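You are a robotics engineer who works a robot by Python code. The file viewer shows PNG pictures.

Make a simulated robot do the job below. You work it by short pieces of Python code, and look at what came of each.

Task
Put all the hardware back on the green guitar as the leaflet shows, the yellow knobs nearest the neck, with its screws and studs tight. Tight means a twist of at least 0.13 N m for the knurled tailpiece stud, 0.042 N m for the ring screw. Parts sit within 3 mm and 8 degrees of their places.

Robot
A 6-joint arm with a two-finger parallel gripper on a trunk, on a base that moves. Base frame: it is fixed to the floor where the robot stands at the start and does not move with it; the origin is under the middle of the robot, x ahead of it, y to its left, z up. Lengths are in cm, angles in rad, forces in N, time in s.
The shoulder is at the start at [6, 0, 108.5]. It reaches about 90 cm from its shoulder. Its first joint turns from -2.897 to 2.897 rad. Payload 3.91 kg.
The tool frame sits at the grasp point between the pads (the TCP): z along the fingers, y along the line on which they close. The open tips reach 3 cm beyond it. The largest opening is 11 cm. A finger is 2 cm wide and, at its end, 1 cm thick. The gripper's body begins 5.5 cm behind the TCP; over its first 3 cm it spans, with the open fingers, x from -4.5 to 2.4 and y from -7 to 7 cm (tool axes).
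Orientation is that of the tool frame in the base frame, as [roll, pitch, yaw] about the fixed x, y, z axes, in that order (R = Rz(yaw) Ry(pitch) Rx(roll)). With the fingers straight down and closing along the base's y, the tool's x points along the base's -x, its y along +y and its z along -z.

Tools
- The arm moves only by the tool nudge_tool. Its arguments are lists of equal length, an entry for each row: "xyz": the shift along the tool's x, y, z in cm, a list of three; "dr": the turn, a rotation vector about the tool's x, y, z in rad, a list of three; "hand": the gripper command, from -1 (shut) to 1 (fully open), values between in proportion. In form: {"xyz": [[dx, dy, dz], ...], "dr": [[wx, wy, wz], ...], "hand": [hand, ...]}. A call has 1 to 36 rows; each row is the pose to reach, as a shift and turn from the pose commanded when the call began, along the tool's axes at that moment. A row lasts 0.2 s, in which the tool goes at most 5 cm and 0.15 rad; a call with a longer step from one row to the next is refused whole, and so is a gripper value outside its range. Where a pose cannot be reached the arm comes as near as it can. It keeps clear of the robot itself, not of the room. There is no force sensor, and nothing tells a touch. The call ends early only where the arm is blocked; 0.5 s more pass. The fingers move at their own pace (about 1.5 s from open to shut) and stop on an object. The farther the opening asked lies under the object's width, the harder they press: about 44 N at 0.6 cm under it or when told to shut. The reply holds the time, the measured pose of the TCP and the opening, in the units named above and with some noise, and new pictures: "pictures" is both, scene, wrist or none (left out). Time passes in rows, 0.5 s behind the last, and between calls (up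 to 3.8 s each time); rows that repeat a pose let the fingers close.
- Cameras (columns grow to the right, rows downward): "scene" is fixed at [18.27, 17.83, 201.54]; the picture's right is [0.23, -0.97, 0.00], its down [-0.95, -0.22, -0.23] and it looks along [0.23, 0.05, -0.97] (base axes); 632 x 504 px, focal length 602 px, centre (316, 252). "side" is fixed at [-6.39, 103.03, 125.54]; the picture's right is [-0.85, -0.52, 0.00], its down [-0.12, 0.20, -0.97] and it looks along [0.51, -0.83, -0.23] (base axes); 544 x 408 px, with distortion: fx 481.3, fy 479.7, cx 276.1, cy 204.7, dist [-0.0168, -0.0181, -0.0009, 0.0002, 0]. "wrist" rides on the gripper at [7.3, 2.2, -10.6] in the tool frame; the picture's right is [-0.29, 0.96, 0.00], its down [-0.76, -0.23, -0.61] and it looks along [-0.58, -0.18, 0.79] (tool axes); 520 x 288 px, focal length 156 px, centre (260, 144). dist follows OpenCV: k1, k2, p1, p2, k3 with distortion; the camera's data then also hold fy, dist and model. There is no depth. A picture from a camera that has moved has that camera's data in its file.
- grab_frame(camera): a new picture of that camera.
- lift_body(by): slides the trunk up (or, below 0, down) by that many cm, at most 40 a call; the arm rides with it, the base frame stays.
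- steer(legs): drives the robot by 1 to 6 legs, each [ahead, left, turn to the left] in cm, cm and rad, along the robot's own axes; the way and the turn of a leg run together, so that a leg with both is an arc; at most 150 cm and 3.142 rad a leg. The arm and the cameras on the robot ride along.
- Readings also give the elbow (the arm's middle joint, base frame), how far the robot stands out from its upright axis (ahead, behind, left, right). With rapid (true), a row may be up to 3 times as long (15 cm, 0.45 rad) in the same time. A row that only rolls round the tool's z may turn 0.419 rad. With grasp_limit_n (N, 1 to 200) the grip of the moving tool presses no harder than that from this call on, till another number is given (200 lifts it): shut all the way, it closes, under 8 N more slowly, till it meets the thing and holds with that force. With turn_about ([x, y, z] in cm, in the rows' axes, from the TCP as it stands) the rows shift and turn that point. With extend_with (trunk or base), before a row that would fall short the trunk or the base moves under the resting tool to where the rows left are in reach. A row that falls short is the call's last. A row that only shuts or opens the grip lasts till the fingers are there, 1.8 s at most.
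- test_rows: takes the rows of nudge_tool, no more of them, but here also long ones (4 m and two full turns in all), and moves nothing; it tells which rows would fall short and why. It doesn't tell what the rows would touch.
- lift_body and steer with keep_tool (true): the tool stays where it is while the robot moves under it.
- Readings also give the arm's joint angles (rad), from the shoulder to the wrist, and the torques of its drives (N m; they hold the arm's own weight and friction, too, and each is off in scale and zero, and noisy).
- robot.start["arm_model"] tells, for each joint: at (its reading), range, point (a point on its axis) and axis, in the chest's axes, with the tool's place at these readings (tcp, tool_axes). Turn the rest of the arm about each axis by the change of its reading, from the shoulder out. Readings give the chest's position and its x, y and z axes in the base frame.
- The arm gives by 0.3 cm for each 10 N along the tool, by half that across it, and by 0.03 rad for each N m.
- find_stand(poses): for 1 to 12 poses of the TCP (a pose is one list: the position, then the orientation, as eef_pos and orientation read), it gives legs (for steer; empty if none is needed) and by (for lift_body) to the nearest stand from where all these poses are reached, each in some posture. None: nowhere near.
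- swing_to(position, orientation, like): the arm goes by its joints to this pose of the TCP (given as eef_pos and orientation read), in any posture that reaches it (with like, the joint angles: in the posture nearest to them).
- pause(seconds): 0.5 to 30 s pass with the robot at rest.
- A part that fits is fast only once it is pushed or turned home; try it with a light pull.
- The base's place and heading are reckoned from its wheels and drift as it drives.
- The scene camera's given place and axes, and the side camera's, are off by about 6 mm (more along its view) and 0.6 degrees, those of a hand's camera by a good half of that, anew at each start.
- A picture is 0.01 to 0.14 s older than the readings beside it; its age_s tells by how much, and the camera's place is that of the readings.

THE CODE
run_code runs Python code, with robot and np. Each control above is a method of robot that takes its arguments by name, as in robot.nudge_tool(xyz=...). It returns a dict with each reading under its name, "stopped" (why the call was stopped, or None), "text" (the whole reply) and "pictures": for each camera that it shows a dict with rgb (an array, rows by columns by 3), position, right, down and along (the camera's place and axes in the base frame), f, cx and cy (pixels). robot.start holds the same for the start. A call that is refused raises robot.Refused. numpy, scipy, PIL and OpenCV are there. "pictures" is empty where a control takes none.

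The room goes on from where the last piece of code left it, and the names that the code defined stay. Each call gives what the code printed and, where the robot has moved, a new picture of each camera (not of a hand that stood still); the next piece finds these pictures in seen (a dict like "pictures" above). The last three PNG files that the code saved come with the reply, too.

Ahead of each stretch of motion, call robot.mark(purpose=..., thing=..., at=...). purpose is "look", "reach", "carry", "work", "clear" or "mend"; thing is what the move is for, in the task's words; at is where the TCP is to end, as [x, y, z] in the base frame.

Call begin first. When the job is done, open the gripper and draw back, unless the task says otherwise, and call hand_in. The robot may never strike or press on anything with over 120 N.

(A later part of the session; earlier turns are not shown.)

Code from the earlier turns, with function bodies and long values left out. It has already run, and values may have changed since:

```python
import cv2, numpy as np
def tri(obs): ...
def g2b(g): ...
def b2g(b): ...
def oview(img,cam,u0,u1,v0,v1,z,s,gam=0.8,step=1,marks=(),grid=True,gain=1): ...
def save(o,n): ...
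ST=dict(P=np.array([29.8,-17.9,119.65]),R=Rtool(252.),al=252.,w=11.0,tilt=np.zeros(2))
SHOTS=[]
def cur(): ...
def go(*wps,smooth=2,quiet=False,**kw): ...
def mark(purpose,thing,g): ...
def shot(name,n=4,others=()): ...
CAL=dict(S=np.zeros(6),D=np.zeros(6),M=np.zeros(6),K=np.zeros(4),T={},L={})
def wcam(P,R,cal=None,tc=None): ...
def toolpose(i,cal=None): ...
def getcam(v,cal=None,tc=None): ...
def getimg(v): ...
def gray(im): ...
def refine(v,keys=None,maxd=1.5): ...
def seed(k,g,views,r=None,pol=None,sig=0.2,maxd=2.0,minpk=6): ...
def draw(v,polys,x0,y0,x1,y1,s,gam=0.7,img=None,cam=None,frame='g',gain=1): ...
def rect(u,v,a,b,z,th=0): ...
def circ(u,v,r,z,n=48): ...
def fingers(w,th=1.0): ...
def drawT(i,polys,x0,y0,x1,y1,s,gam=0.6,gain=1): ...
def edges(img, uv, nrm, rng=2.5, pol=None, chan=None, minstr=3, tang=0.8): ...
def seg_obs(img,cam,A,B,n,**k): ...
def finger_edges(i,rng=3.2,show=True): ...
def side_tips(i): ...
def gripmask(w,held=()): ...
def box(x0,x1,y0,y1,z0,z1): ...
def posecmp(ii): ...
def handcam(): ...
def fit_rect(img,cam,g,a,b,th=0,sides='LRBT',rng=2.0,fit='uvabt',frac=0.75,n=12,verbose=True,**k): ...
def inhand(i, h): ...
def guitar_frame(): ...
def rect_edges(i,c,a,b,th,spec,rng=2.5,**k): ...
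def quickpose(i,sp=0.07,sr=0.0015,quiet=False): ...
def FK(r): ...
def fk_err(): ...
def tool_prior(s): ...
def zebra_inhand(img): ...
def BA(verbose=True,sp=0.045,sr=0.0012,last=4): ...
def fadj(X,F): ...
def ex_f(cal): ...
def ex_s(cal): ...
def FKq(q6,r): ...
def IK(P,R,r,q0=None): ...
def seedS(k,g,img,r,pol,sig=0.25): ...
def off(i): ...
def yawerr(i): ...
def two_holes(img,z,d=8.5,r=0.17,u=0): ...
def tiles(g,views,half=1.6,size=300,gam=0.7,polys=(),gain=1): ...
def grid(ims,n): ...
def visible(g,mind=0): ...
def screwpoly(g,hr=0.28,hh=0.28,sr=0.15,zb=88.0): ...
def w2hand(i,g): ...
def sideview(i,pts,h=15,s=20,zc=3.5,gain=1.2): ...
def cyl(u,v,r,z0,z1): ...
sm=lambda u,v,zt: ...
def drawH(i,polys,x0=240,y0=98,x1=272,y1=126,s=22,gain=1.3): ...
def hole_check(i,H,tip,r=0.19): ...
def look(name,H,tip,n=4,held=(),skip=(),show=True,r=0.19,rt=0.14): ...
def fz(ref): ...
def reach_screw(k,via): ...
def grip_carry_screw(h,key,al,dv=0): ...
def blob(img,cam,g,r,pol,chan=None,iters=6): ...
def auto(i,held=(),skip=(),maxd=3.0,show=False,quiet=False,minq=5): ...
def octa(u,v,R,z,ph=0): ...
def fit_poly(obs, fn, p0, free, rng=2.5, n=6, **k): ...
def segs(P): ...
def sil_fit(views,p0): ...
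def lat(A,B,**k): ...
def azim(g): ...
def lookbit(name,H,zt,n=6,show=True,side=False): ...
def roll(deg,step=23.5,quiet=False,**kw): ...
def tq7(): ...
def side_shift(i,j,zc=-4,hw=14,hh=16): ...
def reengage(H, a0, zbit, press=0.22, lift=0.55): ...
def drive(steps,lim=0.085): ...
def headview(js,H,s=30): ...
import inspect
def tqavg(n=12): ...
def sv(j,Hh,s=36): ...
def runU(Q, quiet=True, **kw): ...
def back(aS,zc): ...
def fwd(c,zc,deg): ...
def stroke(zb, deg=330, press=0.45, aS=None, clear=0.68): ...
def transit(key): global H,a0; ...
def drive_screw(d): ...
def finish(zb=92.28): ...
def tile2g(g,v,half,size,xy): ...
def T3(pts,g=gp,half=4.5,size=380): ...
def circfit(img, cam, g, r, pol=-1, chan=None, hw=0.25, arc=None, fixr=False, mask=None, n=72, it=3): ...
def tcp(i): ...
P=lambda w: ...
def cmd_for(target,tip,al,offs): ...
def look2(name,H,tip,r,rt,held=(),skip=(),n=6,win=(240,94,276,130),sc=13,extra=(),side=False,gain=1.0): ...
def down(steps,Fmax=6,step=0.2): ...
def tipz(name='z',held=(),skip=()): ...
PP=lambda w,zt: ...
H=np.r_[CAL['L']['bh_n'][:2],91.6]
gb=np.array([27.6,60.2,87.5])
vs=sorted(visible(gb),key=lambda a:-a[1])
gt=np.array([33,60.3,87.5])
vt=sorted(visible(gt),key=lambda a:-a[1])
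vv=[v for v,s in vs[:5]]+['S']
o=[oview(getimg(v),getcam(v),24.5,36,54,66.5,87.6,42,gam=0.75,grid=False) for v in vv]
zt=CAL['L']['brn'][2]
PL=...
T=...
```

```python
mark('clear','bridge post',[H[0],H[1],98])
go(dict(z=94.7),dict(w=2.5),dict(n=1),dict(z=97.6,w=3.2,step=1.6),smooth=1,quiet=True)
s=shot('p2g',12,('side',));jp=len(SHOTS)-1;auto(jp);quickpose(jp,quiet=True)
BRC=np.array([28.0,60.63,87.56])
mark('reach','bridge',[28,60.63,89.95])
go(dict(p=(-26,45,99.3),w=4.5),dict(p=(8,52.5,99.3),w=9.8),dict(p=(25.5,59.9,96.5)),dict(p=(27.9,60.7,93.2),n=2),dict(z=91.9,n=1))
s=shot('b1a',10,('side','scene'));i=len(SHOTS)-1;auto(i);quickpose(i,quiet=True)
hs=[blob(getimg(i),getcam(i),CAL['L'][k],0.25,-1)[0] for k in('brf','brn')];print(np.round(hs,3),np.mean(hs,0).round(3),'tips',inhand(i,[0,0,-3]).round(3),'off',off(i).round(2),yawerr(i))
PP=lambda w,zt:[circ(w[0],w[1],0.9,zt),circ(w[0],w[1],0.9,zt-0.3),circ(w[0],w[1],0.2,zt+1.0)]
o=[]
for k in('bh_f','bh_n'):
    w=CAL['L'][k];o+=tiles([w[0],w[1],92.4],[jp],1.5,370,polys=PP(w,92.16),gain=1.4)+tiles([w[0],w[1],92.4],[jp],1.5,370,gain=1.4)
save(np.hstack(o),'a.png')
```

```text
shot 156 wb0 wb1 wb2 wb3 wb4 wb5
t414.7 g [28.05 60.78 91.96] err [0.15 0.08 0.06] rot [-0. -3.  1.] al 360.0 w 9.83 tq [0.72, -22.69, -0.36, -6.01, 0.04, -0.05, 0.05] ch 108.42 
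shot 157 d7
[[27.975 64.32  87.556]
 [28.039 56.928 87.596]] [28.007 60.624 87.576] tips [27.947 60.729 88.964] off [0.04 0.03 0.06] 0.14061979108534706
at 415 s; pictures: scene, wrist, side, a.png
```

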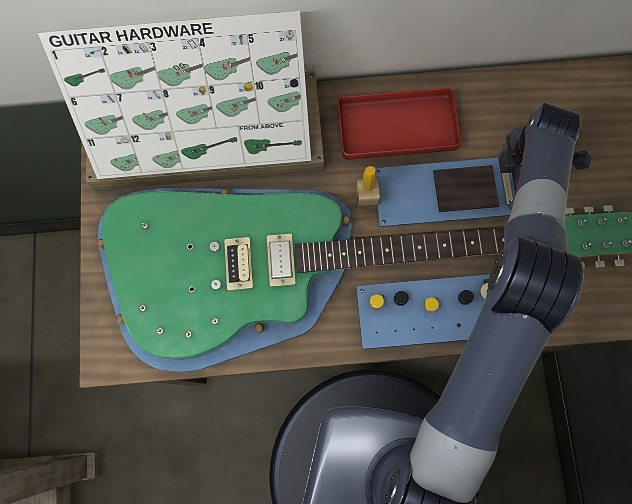

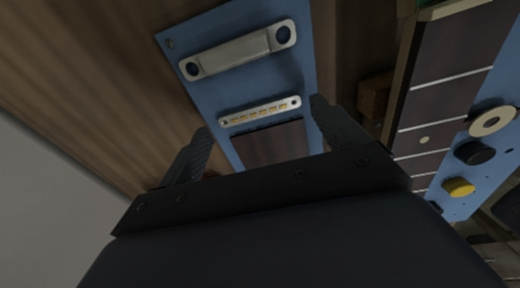

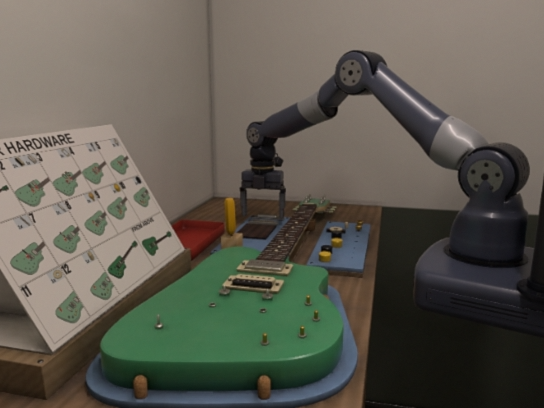

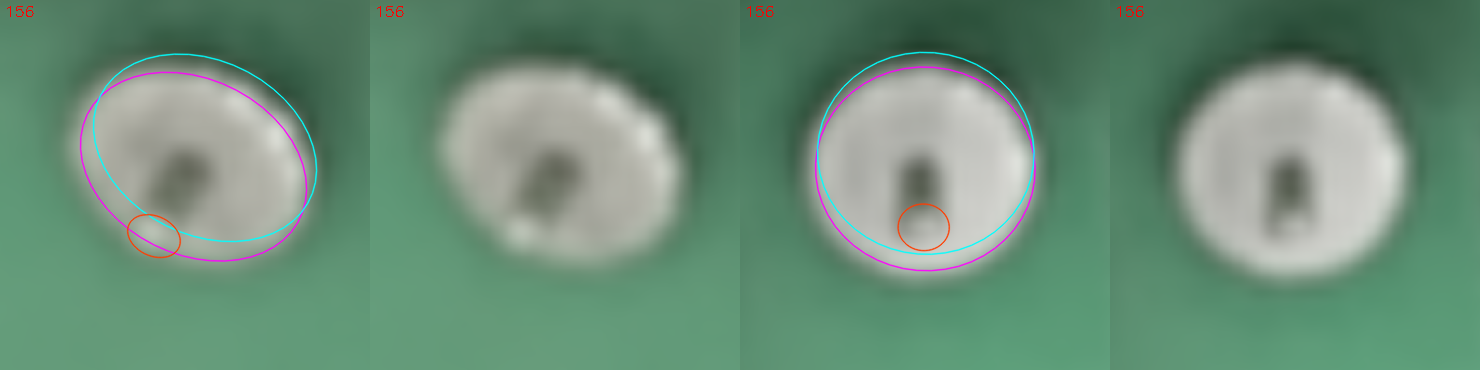

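```python
i157=i
go(dict(uv=cur()[:2]+[0.04,-0.075],z=90.9,w=9.7,step=1),dict(z=89.87,w=9.6,step=0.55),quiet=True)
go(dict(w=0),smooth=1,grasp_limit_n=40)
s=shot('b1b',8,('side',));ib=len(SHOTS)-1;auto(ib);quickpose(ib,quiet=True);print(off(ib).round(2))
mark('carry','bridge',[-30.38,47.77,95.35])
go(dict(d=(0,0,0.6),step=0.3),dict(d=(-0.5,-0.2,4.4),step=1.5))
s=shot('b1c',16,('side',));i=len(SHOTS)-1;auto(i);quickpose(i,quiet=True);print(off(i).round(2))
for j in (ib,i):
    print(np.round([blob(getimg(j),handcam(),[0,y,-2.38],0.25,-1)[0] for y in (3.7,-3.7)],3))
PH=[rect(0,0,1.36,8.8,-2.38),rect(0,0,1.36,8.8,-3.18),circ(0,3.7,0.25,-2.38),circ(0,-3.7,0.25,-2.38)]
save(np.vstack([drawH(ib,PH,200,92,320,150,10,gain=1.1),drawH(i,PH,200,92,320,150,10,gain=1.1)]),'a.png')
```

```text
t417.0 g [28.07 60.52 89.99] err [ 0.13 -0.11  0.12] rot [-4. -0.  3.] al 360.0 w 8.73 tq [0.97, -22.64, -0.5, -6.17, 0.07, 0.04, 0.01] ch 108.42 
shot 158 d7
[ 0.12 -0.01  0.06]
t418.6 g [27.55 60.25 95.1 ] err [ 0.11 -0.18  0.23] rot [-5. -0.  3.] al 360.0 w 8.73 tq [1.49, -22.91, -0.29, -6.27, 0.08, 0.06, -0.02] ch 108.42 
shot 159 d7
[ 0.12 -0.1   0.15]
[[ 0.068  3.723 -2.38 ]
 [ 0.115 -3.709 -2.38 ]]
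[[ 0.07   3.722 -2.38 ]
 [ 0.106 -3.706 -2.38 ]]
at 419 s; pictures: scene, wrist, side, a.png
```

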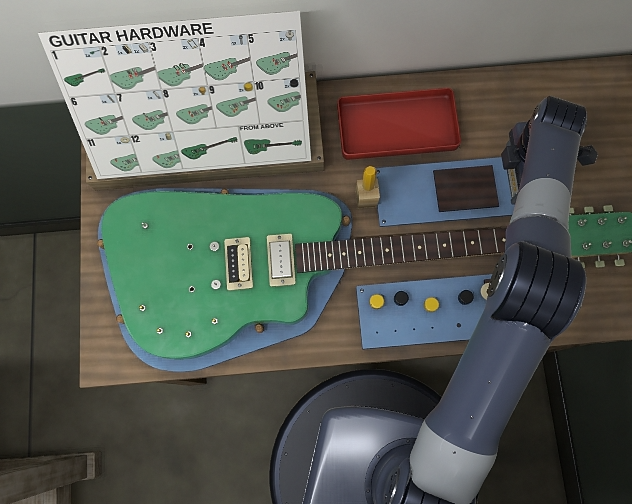

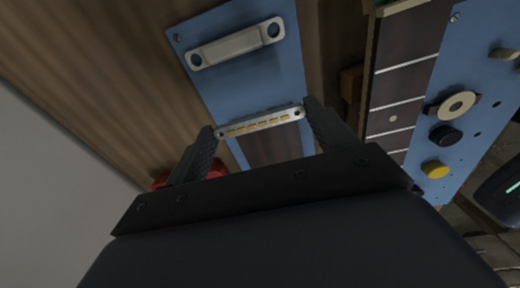

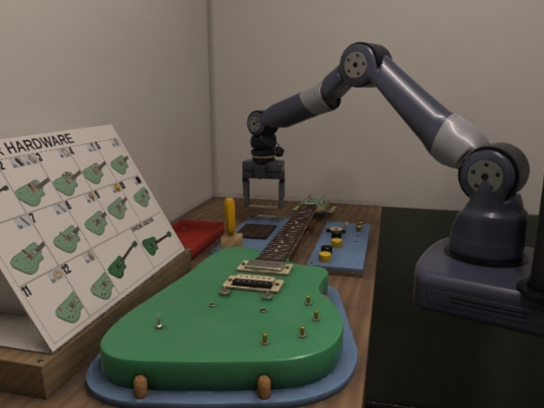

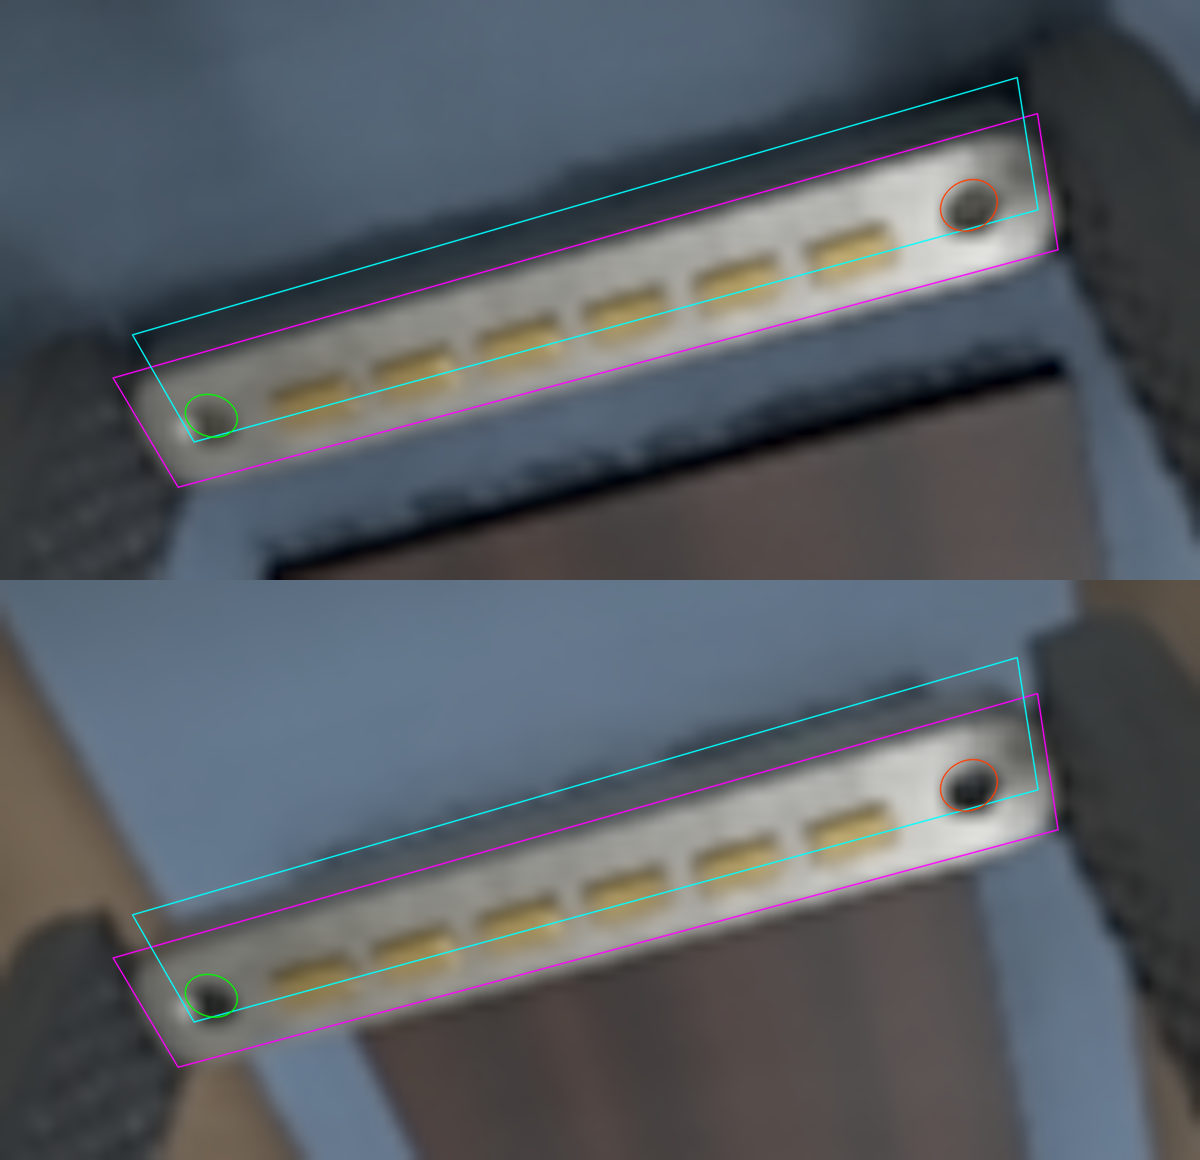

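```python
BH=[np.array([0.048,3.71,-3.14]),np.array([0.084,-3.68,-3.14])]  # near, far hole at the underside, in hand
PIN=[np.r_[CAL['L']['bh_n'][:2],93.16],np.r_[CAL['L']['bh_f'][:2],93.16]]
q=cmd_for(np.mean(PIN,0)+[0,0,0.4],np.mean(BH,0),359.8,[0.07,-0.08,0.0]);print(q)
go(dict(p=(22,57.5,99)),dict(p=(6,52,99.8)),dict(p=(-26.5,48.2,99.6),al=359.8),dict(p=q+[0,0,1.2],n=2),dict(p=q,n=2))
ref=ST['r']['joint torques'][1]
def lookpair(name,BH,PIN,held,n=8,polysH=(),polysG=(),win=(200,84,320,150),sc=11,skip=(),gain=1.3):
    s=shot(name,n,('side',));i=len(SHOTS)-1;auto(i,held,skip=skip);quickpose(i,quiet=True)
    t=np.array([inhand(i,b) for b in BH]);d=np.array(PIN)-t;e=PIN[1]-PIN[0];f=t[1]-t[0]
    yaw=np.degrees(np.arctan2(f[0]*e[1]-f[1]*e[0],f[:2]@e[:2]))
    print('off',off(i).round(2),'to go',d.round(3).tolist(),'mean',d.mean(0).round(3),'turn %.2f'%yaw,'F %.1f'%fz(ref))
    pl=list(polysH)+[np.array([w2hand(i,p) for p in P]) for P in polysG]
    save(np.vstack([drawH(i,pl,*win,sc,gain=gain),drawH(i,[],*win,sc,gain=gain)]),'a.png')
    m=np.mean(PIN,0);uv=getcam('D').proj(g2b(m)).astype(int)
    save(draw('D',[],uv[0]-42,uv[1]-20,uv[0]+42,uv[1]+16,15,img=s['side'],gain=1.4),'b.png')
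    return i,d.mean(0),yaw
```

```text
[-30.3798  47.8631  96.7   ]
t423.6 g [-30.24  47.68  96.86] err [ 0.14 -0.19  0.16] rot [-4.  2. -4.] al 359.8 w 8.73 tq [0.53, -19.53, -0.42, -5.57, 0.08, -0.05, 0.05] ch 108.45 
at 424 s; pictures: scene, wrist, side
```

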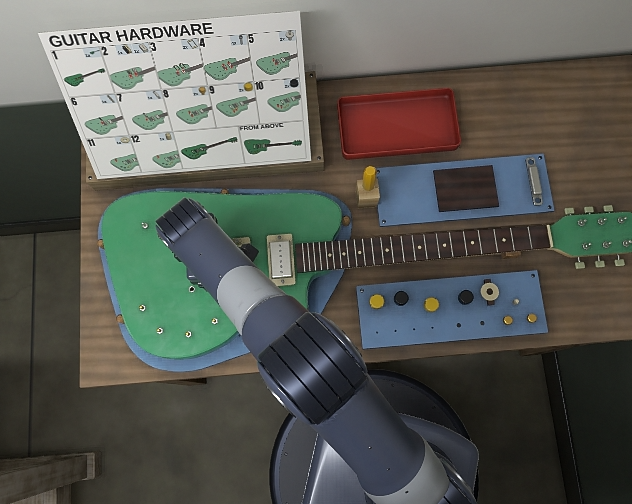

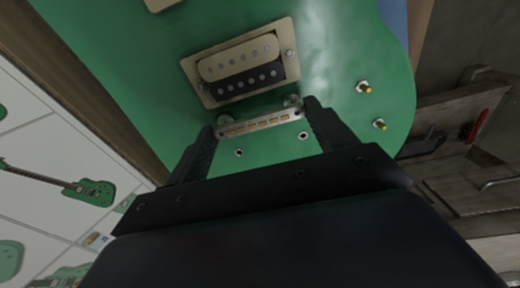

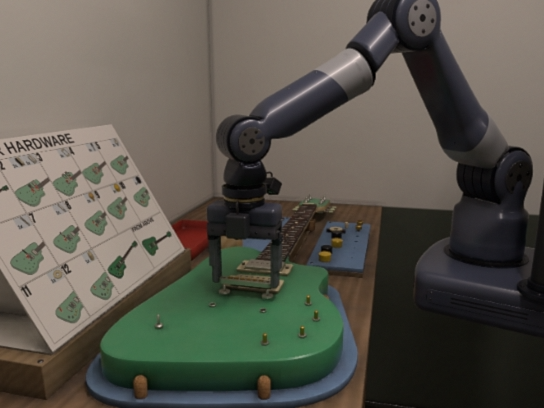

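```python
HELD=[box(-0.8,0.65,-4.4,4.4,2.1,3.15)]
PG=[circ(p[0],p[1],r,z) for p in PIN for r,z in((0.9,92.16),(0.2,92.16),(0.2,93.16))]
PH=[circ(b[0],b[1],0.25,-2.34) for b in BH]
i,d,yaw=lookpair('b1d',BH,PIN,HELD,12,PH,PG)
```

```text
shot 160 th_f th_n wb0 wb1 wb2 wb3 wb4 wb5
off [ 0.11 -0.04  0.11] to go [[-0.003, -0.028, -0.518], [-0.056, -0.031, -0.493]] mean [-0.029 -0.029 -0.505] turn 0.41 F 0.0
at 424 s; pictures: a.png, b.png
```

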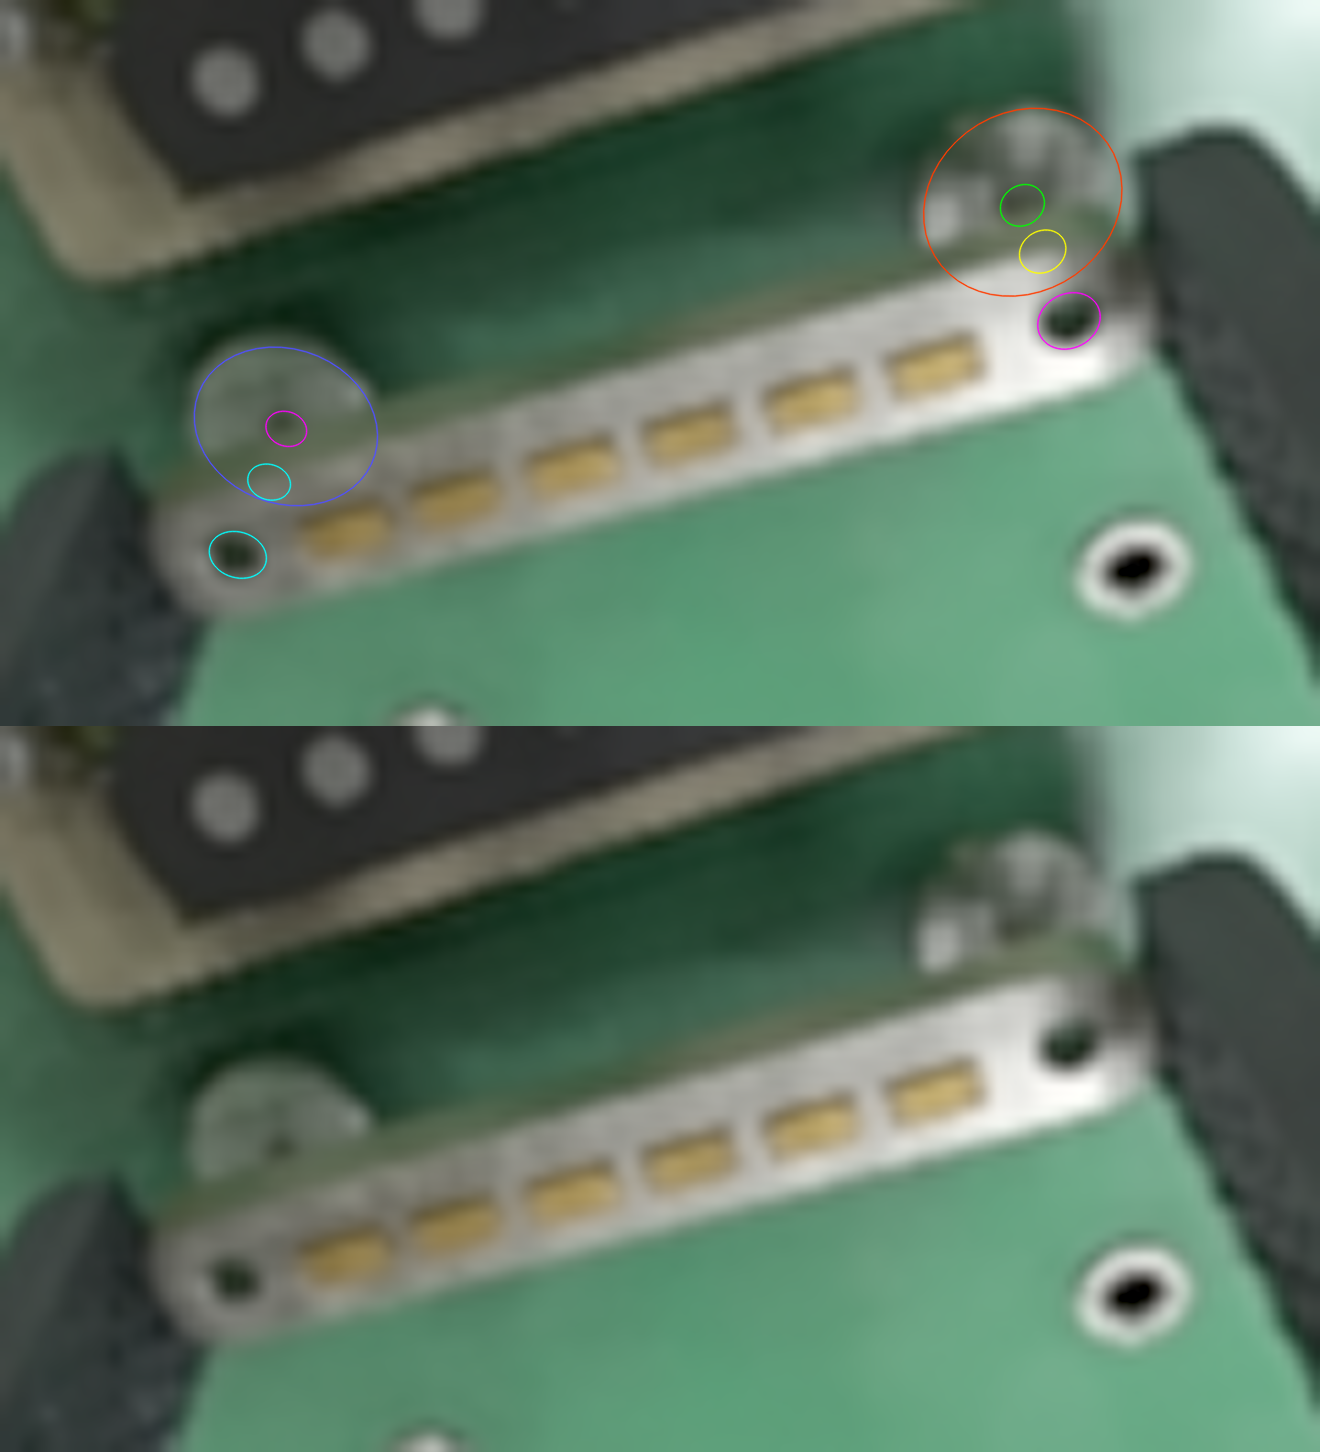

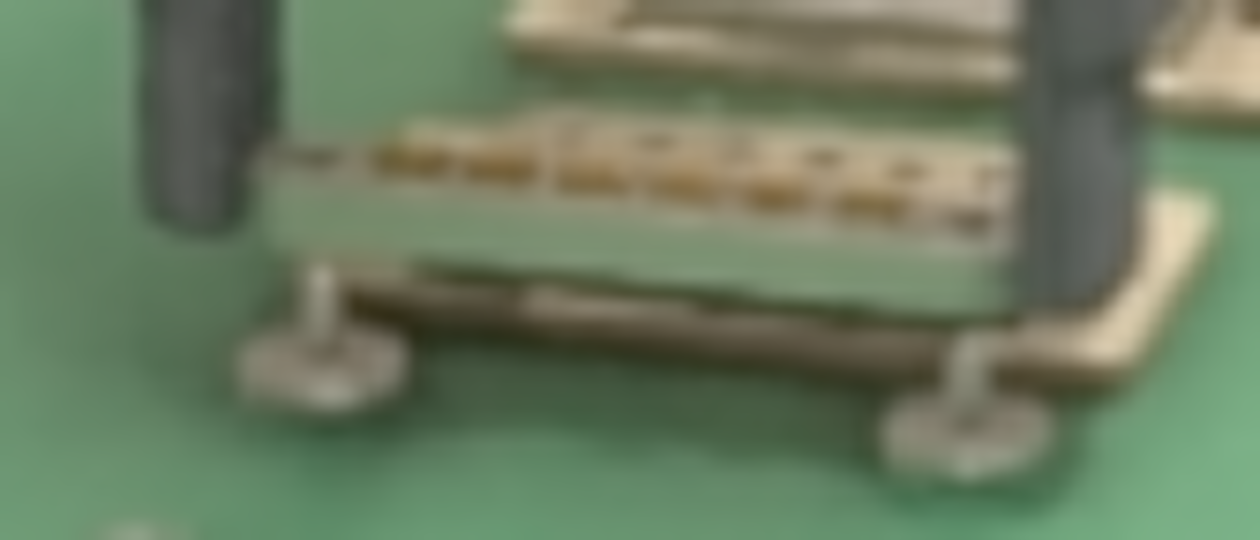

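```python
go(dict(d=(-0.015,-0.015,-0.33),al=ST['al']+0.33),smooth=1)
i,d,yaw=lookpair('b1e',BH,PIN,HELD,8,PH,PG)
if np.hypot(*d[:2])<0.05 and abs(yaw)<0.4:
    ok=down([0.42],Fmax=3.5)
    i,d,yaw=lookpair('b1f',BH,PIN,HELD,8,PH,PG)
```

```text
t424.3 g [-30.24  47.67  96.5 ] err [ 0.15 -0.18  0.13] rot [-5. -1. -1.] al 360.1 w 8.73 tq [0.74, -19.46, -0.42, -5.8, 0.06, -0.05, 0.05] ch 108.45 
shot 161 th_f th_n wb0 wb1 wb2 wb3 wb4 wb5
off [ 0.11 -0.06  0.05] to go [[-0.035, 0.009, -0.136], [-0.018, 0.007, -0.103]] mean [-0.027  0.008 -0.12 ] turn -0.14 F 0.1
cmd z 95.95 err [ 0.05 -0.18  0.06] rot [-5.  1. -1.] F 0.6 w 8.73 tq7 0.04
shot 162 th_f th_n wb0 wb1 wb2 wb3 wb4 wb5
off [ 0.02 -0.08  0.07] to go [[0.056, 0.028, 0.264], [0.072, 0.025, 0.294]] mean [0.064 0.026 0.279] turn -0.12 F 0.6
at 425 s; pictures: scene, wrist, side, a.png, b.png
```

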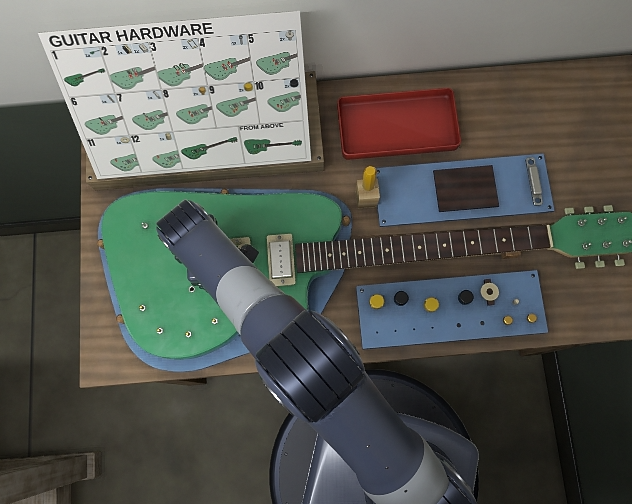

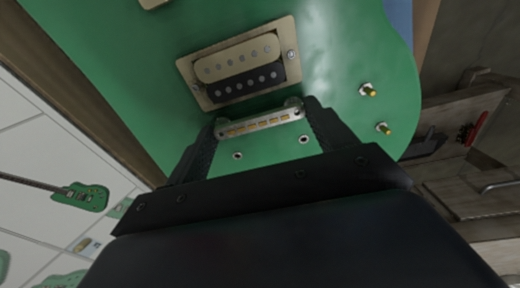

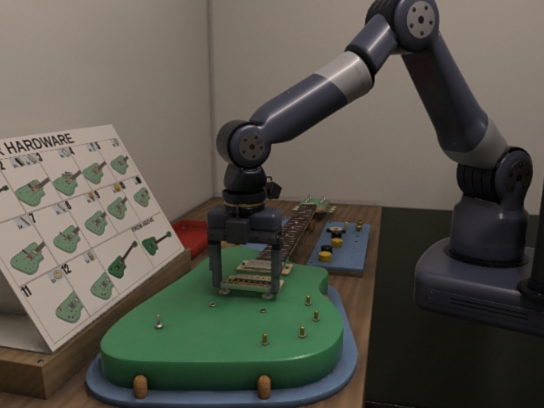

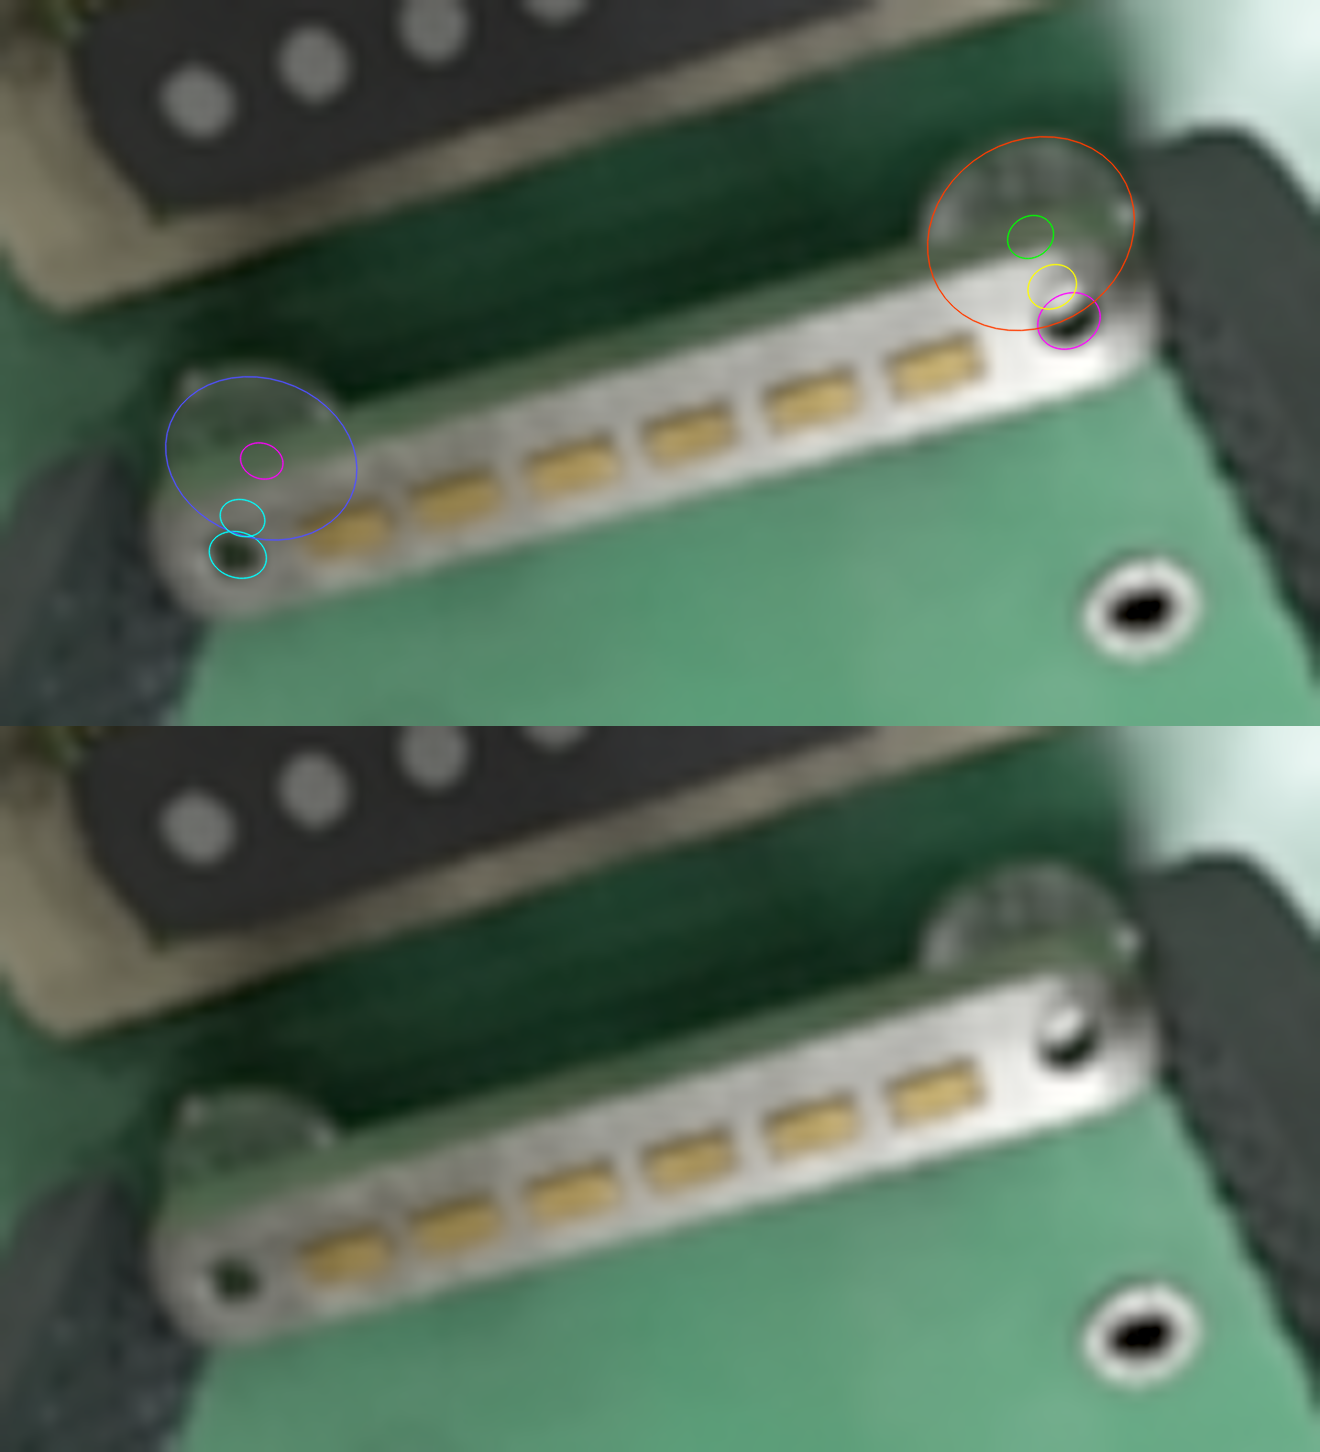

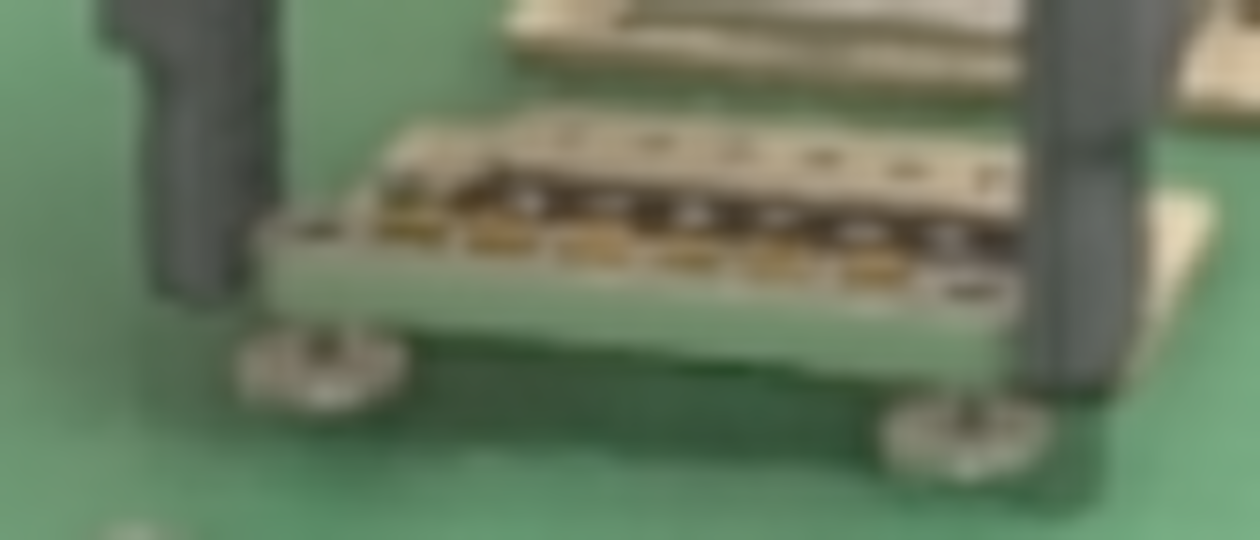

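```python
go(dict(d=(0.03,0.01,-0.55),step=0.2),smooth=1,quiet=True);print('F %.1f'%fz(ref))
ok=fz(ref)<5 and down([0.3,0.3],Fmax=7,step=0.15)
i,d,yaw=lookpair('b1g',BH,PIN,HELD,8,PH,PG);print([inhand(i,b).round(2) for b in BH])
```

```text
F 1.1
cmd z 95.10 err [ 0.11 -0.04  0.2 ] rot [-5.  1. -1.] F 1.3 w 8.73 tq7 0.03
cmd z 94.80 err [ 0.08 -0.25  0.51] rot [-3.  3. -1.] F 7.0 w 8.73 tq7 -0.05
shot 163 th_f th_n wb0 wb1 wb2 wb3 wb4 wb5
off [-0.01 -0.08  0.44] to go [[0.062, 0.011, 1.055], [0.083, 0.009, 1.071]] mean [0.072 0.01  1.063] turn -0.16 F 7.0
[array([-30.42,  44.06,  92.1 ]), array([-30.47,  51.45,  92.09])]
at 428 s; pictures: scene, wrist, side, a.png, b.png
```

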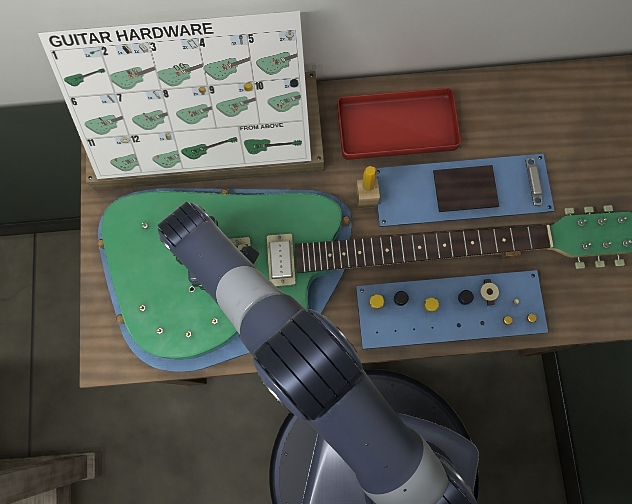

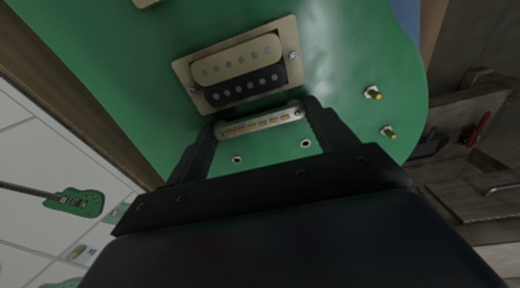

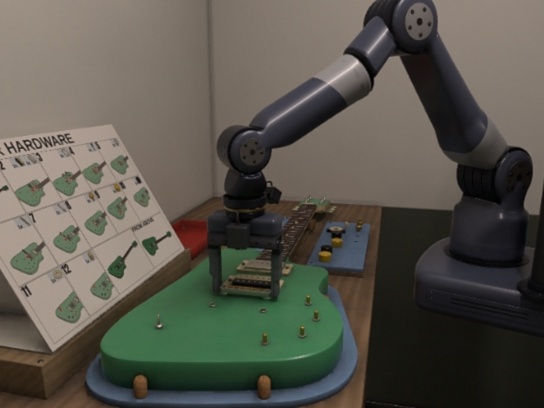

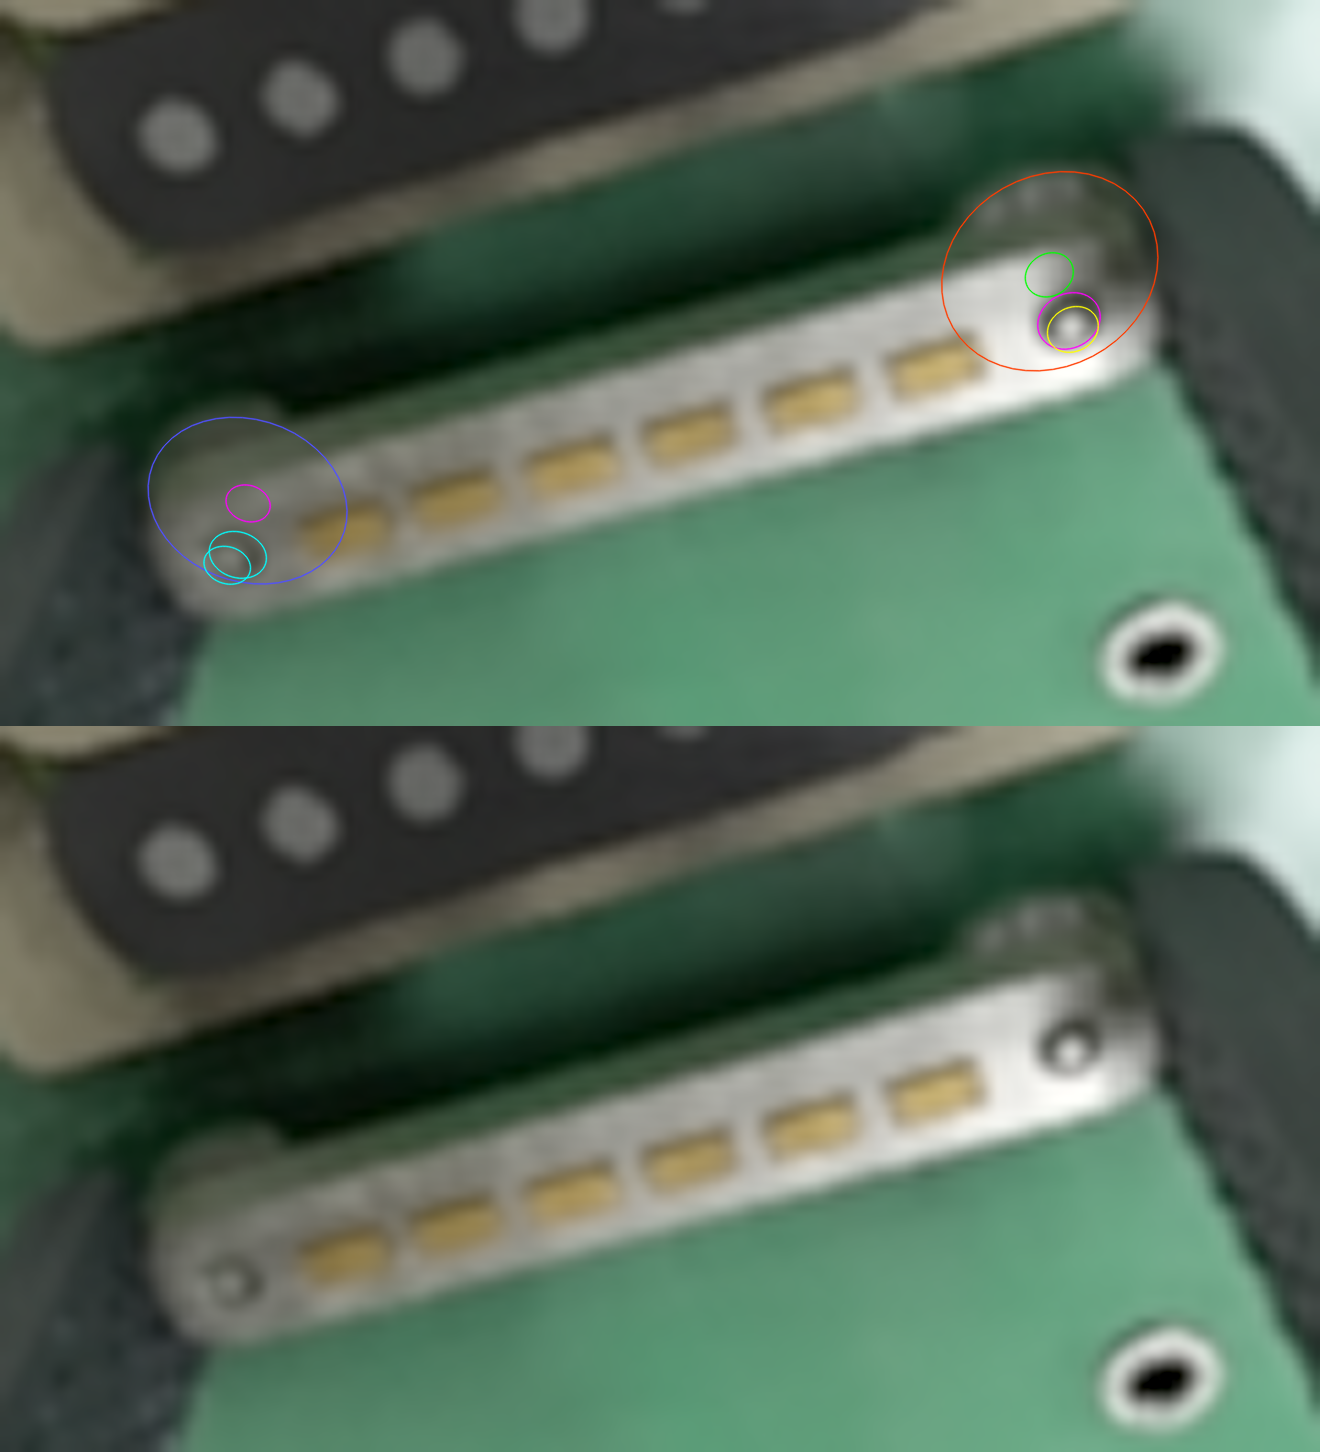

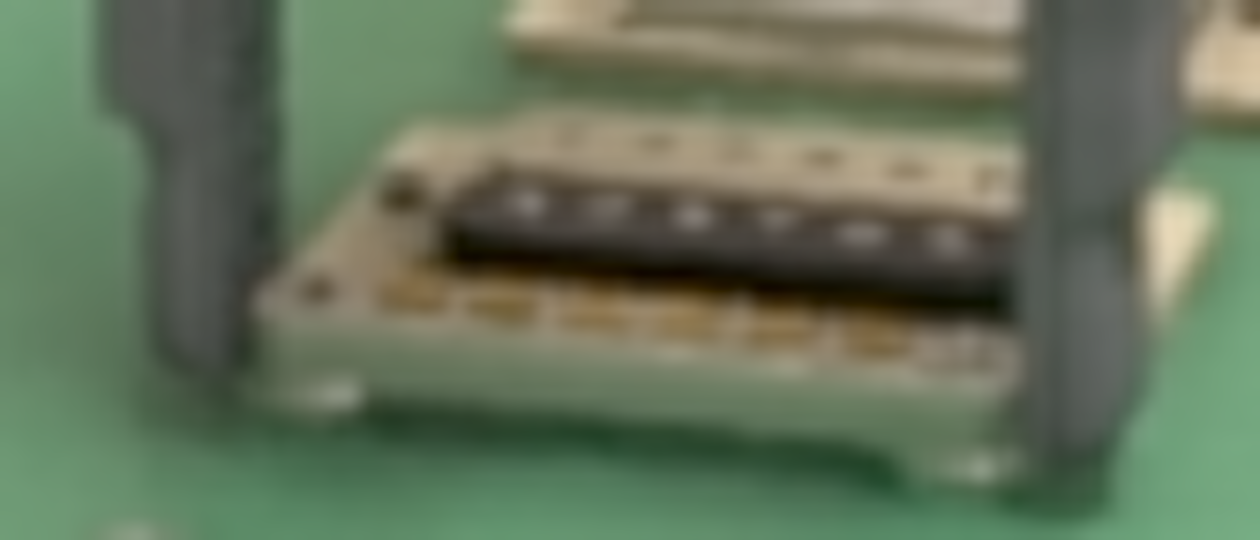

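```python
vs=[157,158,159,63,65,134,'S']
T=tiles([33.4,60.6,87.5],[157,158,159],6,500,gain=1.3)
o=[oview(getimg(v),getcam(v),31,36,54.5,66.5,87.3,50,gam=0.75,grid=False,gain=1.2) for v in (157,158,159,65,134,'S')]
save(np.hstack(T),'a.png');save(np.hstack(o),'b.png')
for v in (157,158,159): print(b2g(getcam(v).C))
```

```text
[ 34.9037  58.3624 102.3213]
[ 35.0415  58.2748 100.2808]
[ 34.5368  57.9986 105.3735]
at 428 s; pictures: a.png, b.png
```

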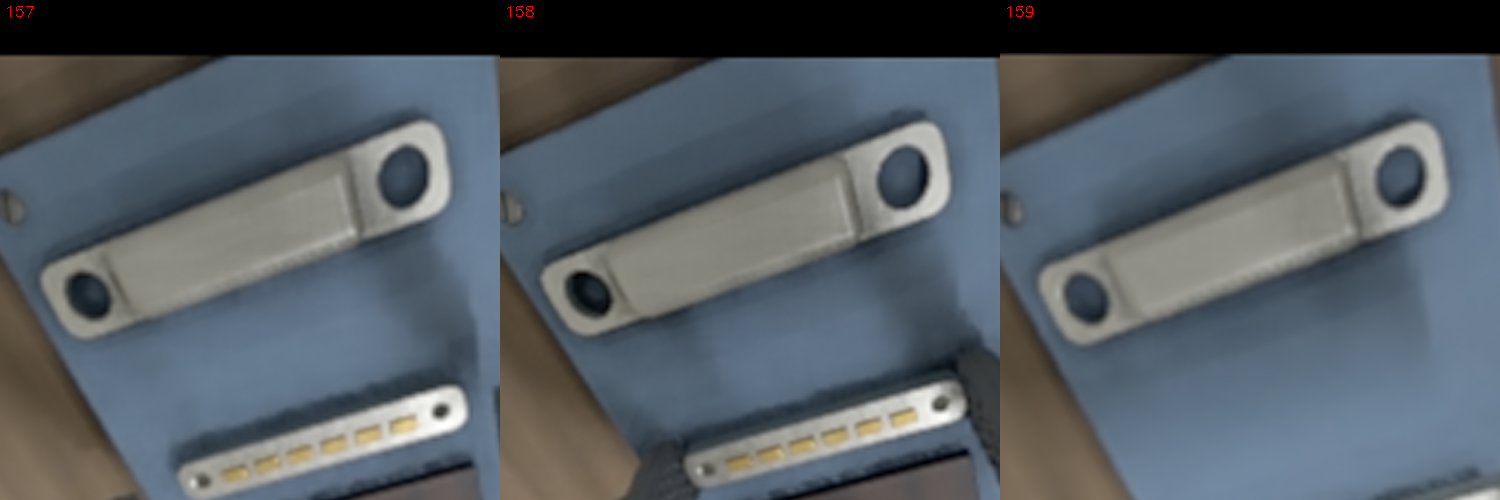

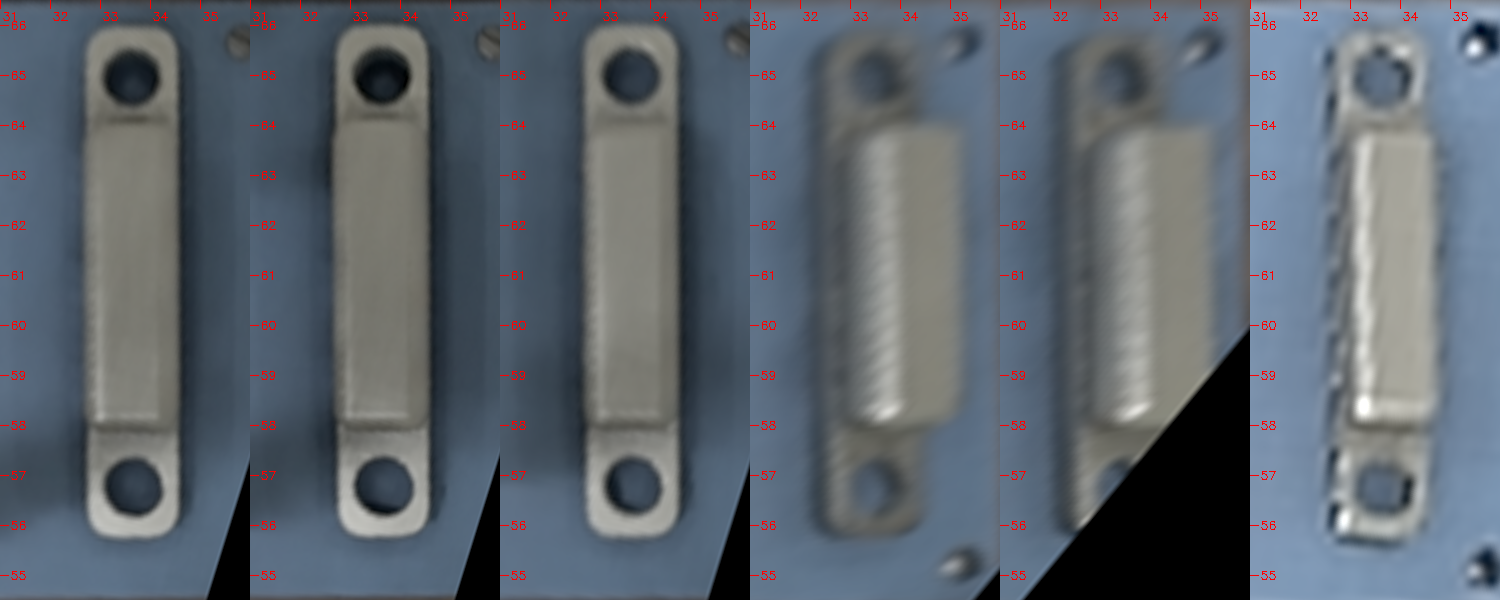

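```python
for v in (157,158,159):
    for z in (87.25,):
        a=circfit(getimg(v),getcam(v),[33.62,64.95,z],0.56,pol=1);b=circfit(getimg(v),getcam(v),[33.66,56.77,z],0.56,pol=1)
        print(v,a[0].round(3),round(a[1],3),b[0].round(3),round(b[1],3),'sp %.3f'%np.linalg.norm(a[0]-b[0]))
for k in('th_f','th_n'):
    w=CAL['L'][k];vs=sorted(visible(w),key=lambda a:-a[1])[:6];print(k,w.round(3),vs)
    for v in [v for v,s in vs]+[160,163]:
        a=circfit(getimg(v),getcam(v),w,0.52,pol=-1,chan=[1,-0.6,0.6],hw=0.15);b=circfit(getimg(v),getcam(v),w,0.28,pol=1,hw=0.12)
        print('  ',v,a[0].round(3),round(a[1],3),b[0].round(3),round(b[1],3))
w=CAL['L']['th_n'];vs=[v for v,s in sorted(visible(w),key=lambda a:-a[1])[:2]]+[163,143,'D']
PL=[circ(w[0],w[1],0.52,91.9),circ(w[0],w[1],0.52,91.6),circ(w[0],w[1],0.3,91.9)]
save(np.vstack([np.hstack(tiles(w,vs,1.1,300,polys=PL)),np.hstack(tiles(w,vs,1.1,300))]),'a.png')
```

```text
157 [33.631 64.968 87.25 ] 0.581 [33.667 56.742 87.25 ] 0.6 sp 8.226
158 [33.637 65.01  87.25 ] 0.586 [33.674 56.762 87.25 ] 0.606 sp 8.248
159 [33.623 64.994 87.25 ] 0.582 [33.668 56.776 87.25 ] 0.598 sp 8.218
th_f [-34.985  51.837  91.897] [(40, 13.0), (61, 12.5), (39, 12.4), (60, 12.1), (38, 12.0), (59, 11.8)]
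   40 [-34.983  51.852  91.897] 0.574 [-34.997  51.849  91.897] 0.374
   61 [-34.991  51.83   91.897] 0.572 [-35.001  51.846  91.897] 0.375
   39 [-35.003  51.857  91.897] 0.575 [-35.016  51.857  91.897] 0.374
   60 [-34.988  51.834  91.897] 0.572 [-34.993  51.845  91.897] 0.377
   38 [-35.008  51.848  91.897] 0.577 [-35.012  51.851  91.897] 0.368
   59 [-34.996  51.838  91.897] 0.574 [-35.002  51.85   91.897] 0.375
   160 [-35.002  51.846  91.897] 0.623 [-34.989  51.849  91.897] 0.307
   163 [-34.997  51.831  91.897] 0.621 [-34.985  51.83   91.897] 0.303
th_n [-34.951  43.661  91.896] [(133, 9.9), (143, 9.8), (128, 9.7), (130, 9.7), (142, 9.7), (144, 9.7)]
   133 [-34.954  43.646  91.896] 0.573 [-34.96   43.659  91.896] 0.348
   143 [-34.97   43.665  91.896] 0.594 [-34.953  43.658  91.896] 0.333
   128 [-34.947  43.658  91.896] 0.573 [-34.969  43.664  91.896] 0.346
   130 [-34.951  43.647  91.896] 0.576 [-34.96   43.662  91.896] 0.349
   142 [-34.946  43.659  91.896] 0.588 [-34.944  43.664  91.896] 0.32
   144 [-34.964  43.665  91.896] 0.589 [-34.945  43.652  91.896] 0.327
   160 [-34.959  43.669  91.896] 0.6 [-34.936  43.666  91.896] 0.294
   163 [-34.942  43.653  91.896] 0.595 [-34.939  43.657  91.896] 0.308
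at 428 s; pictures: a.png
```

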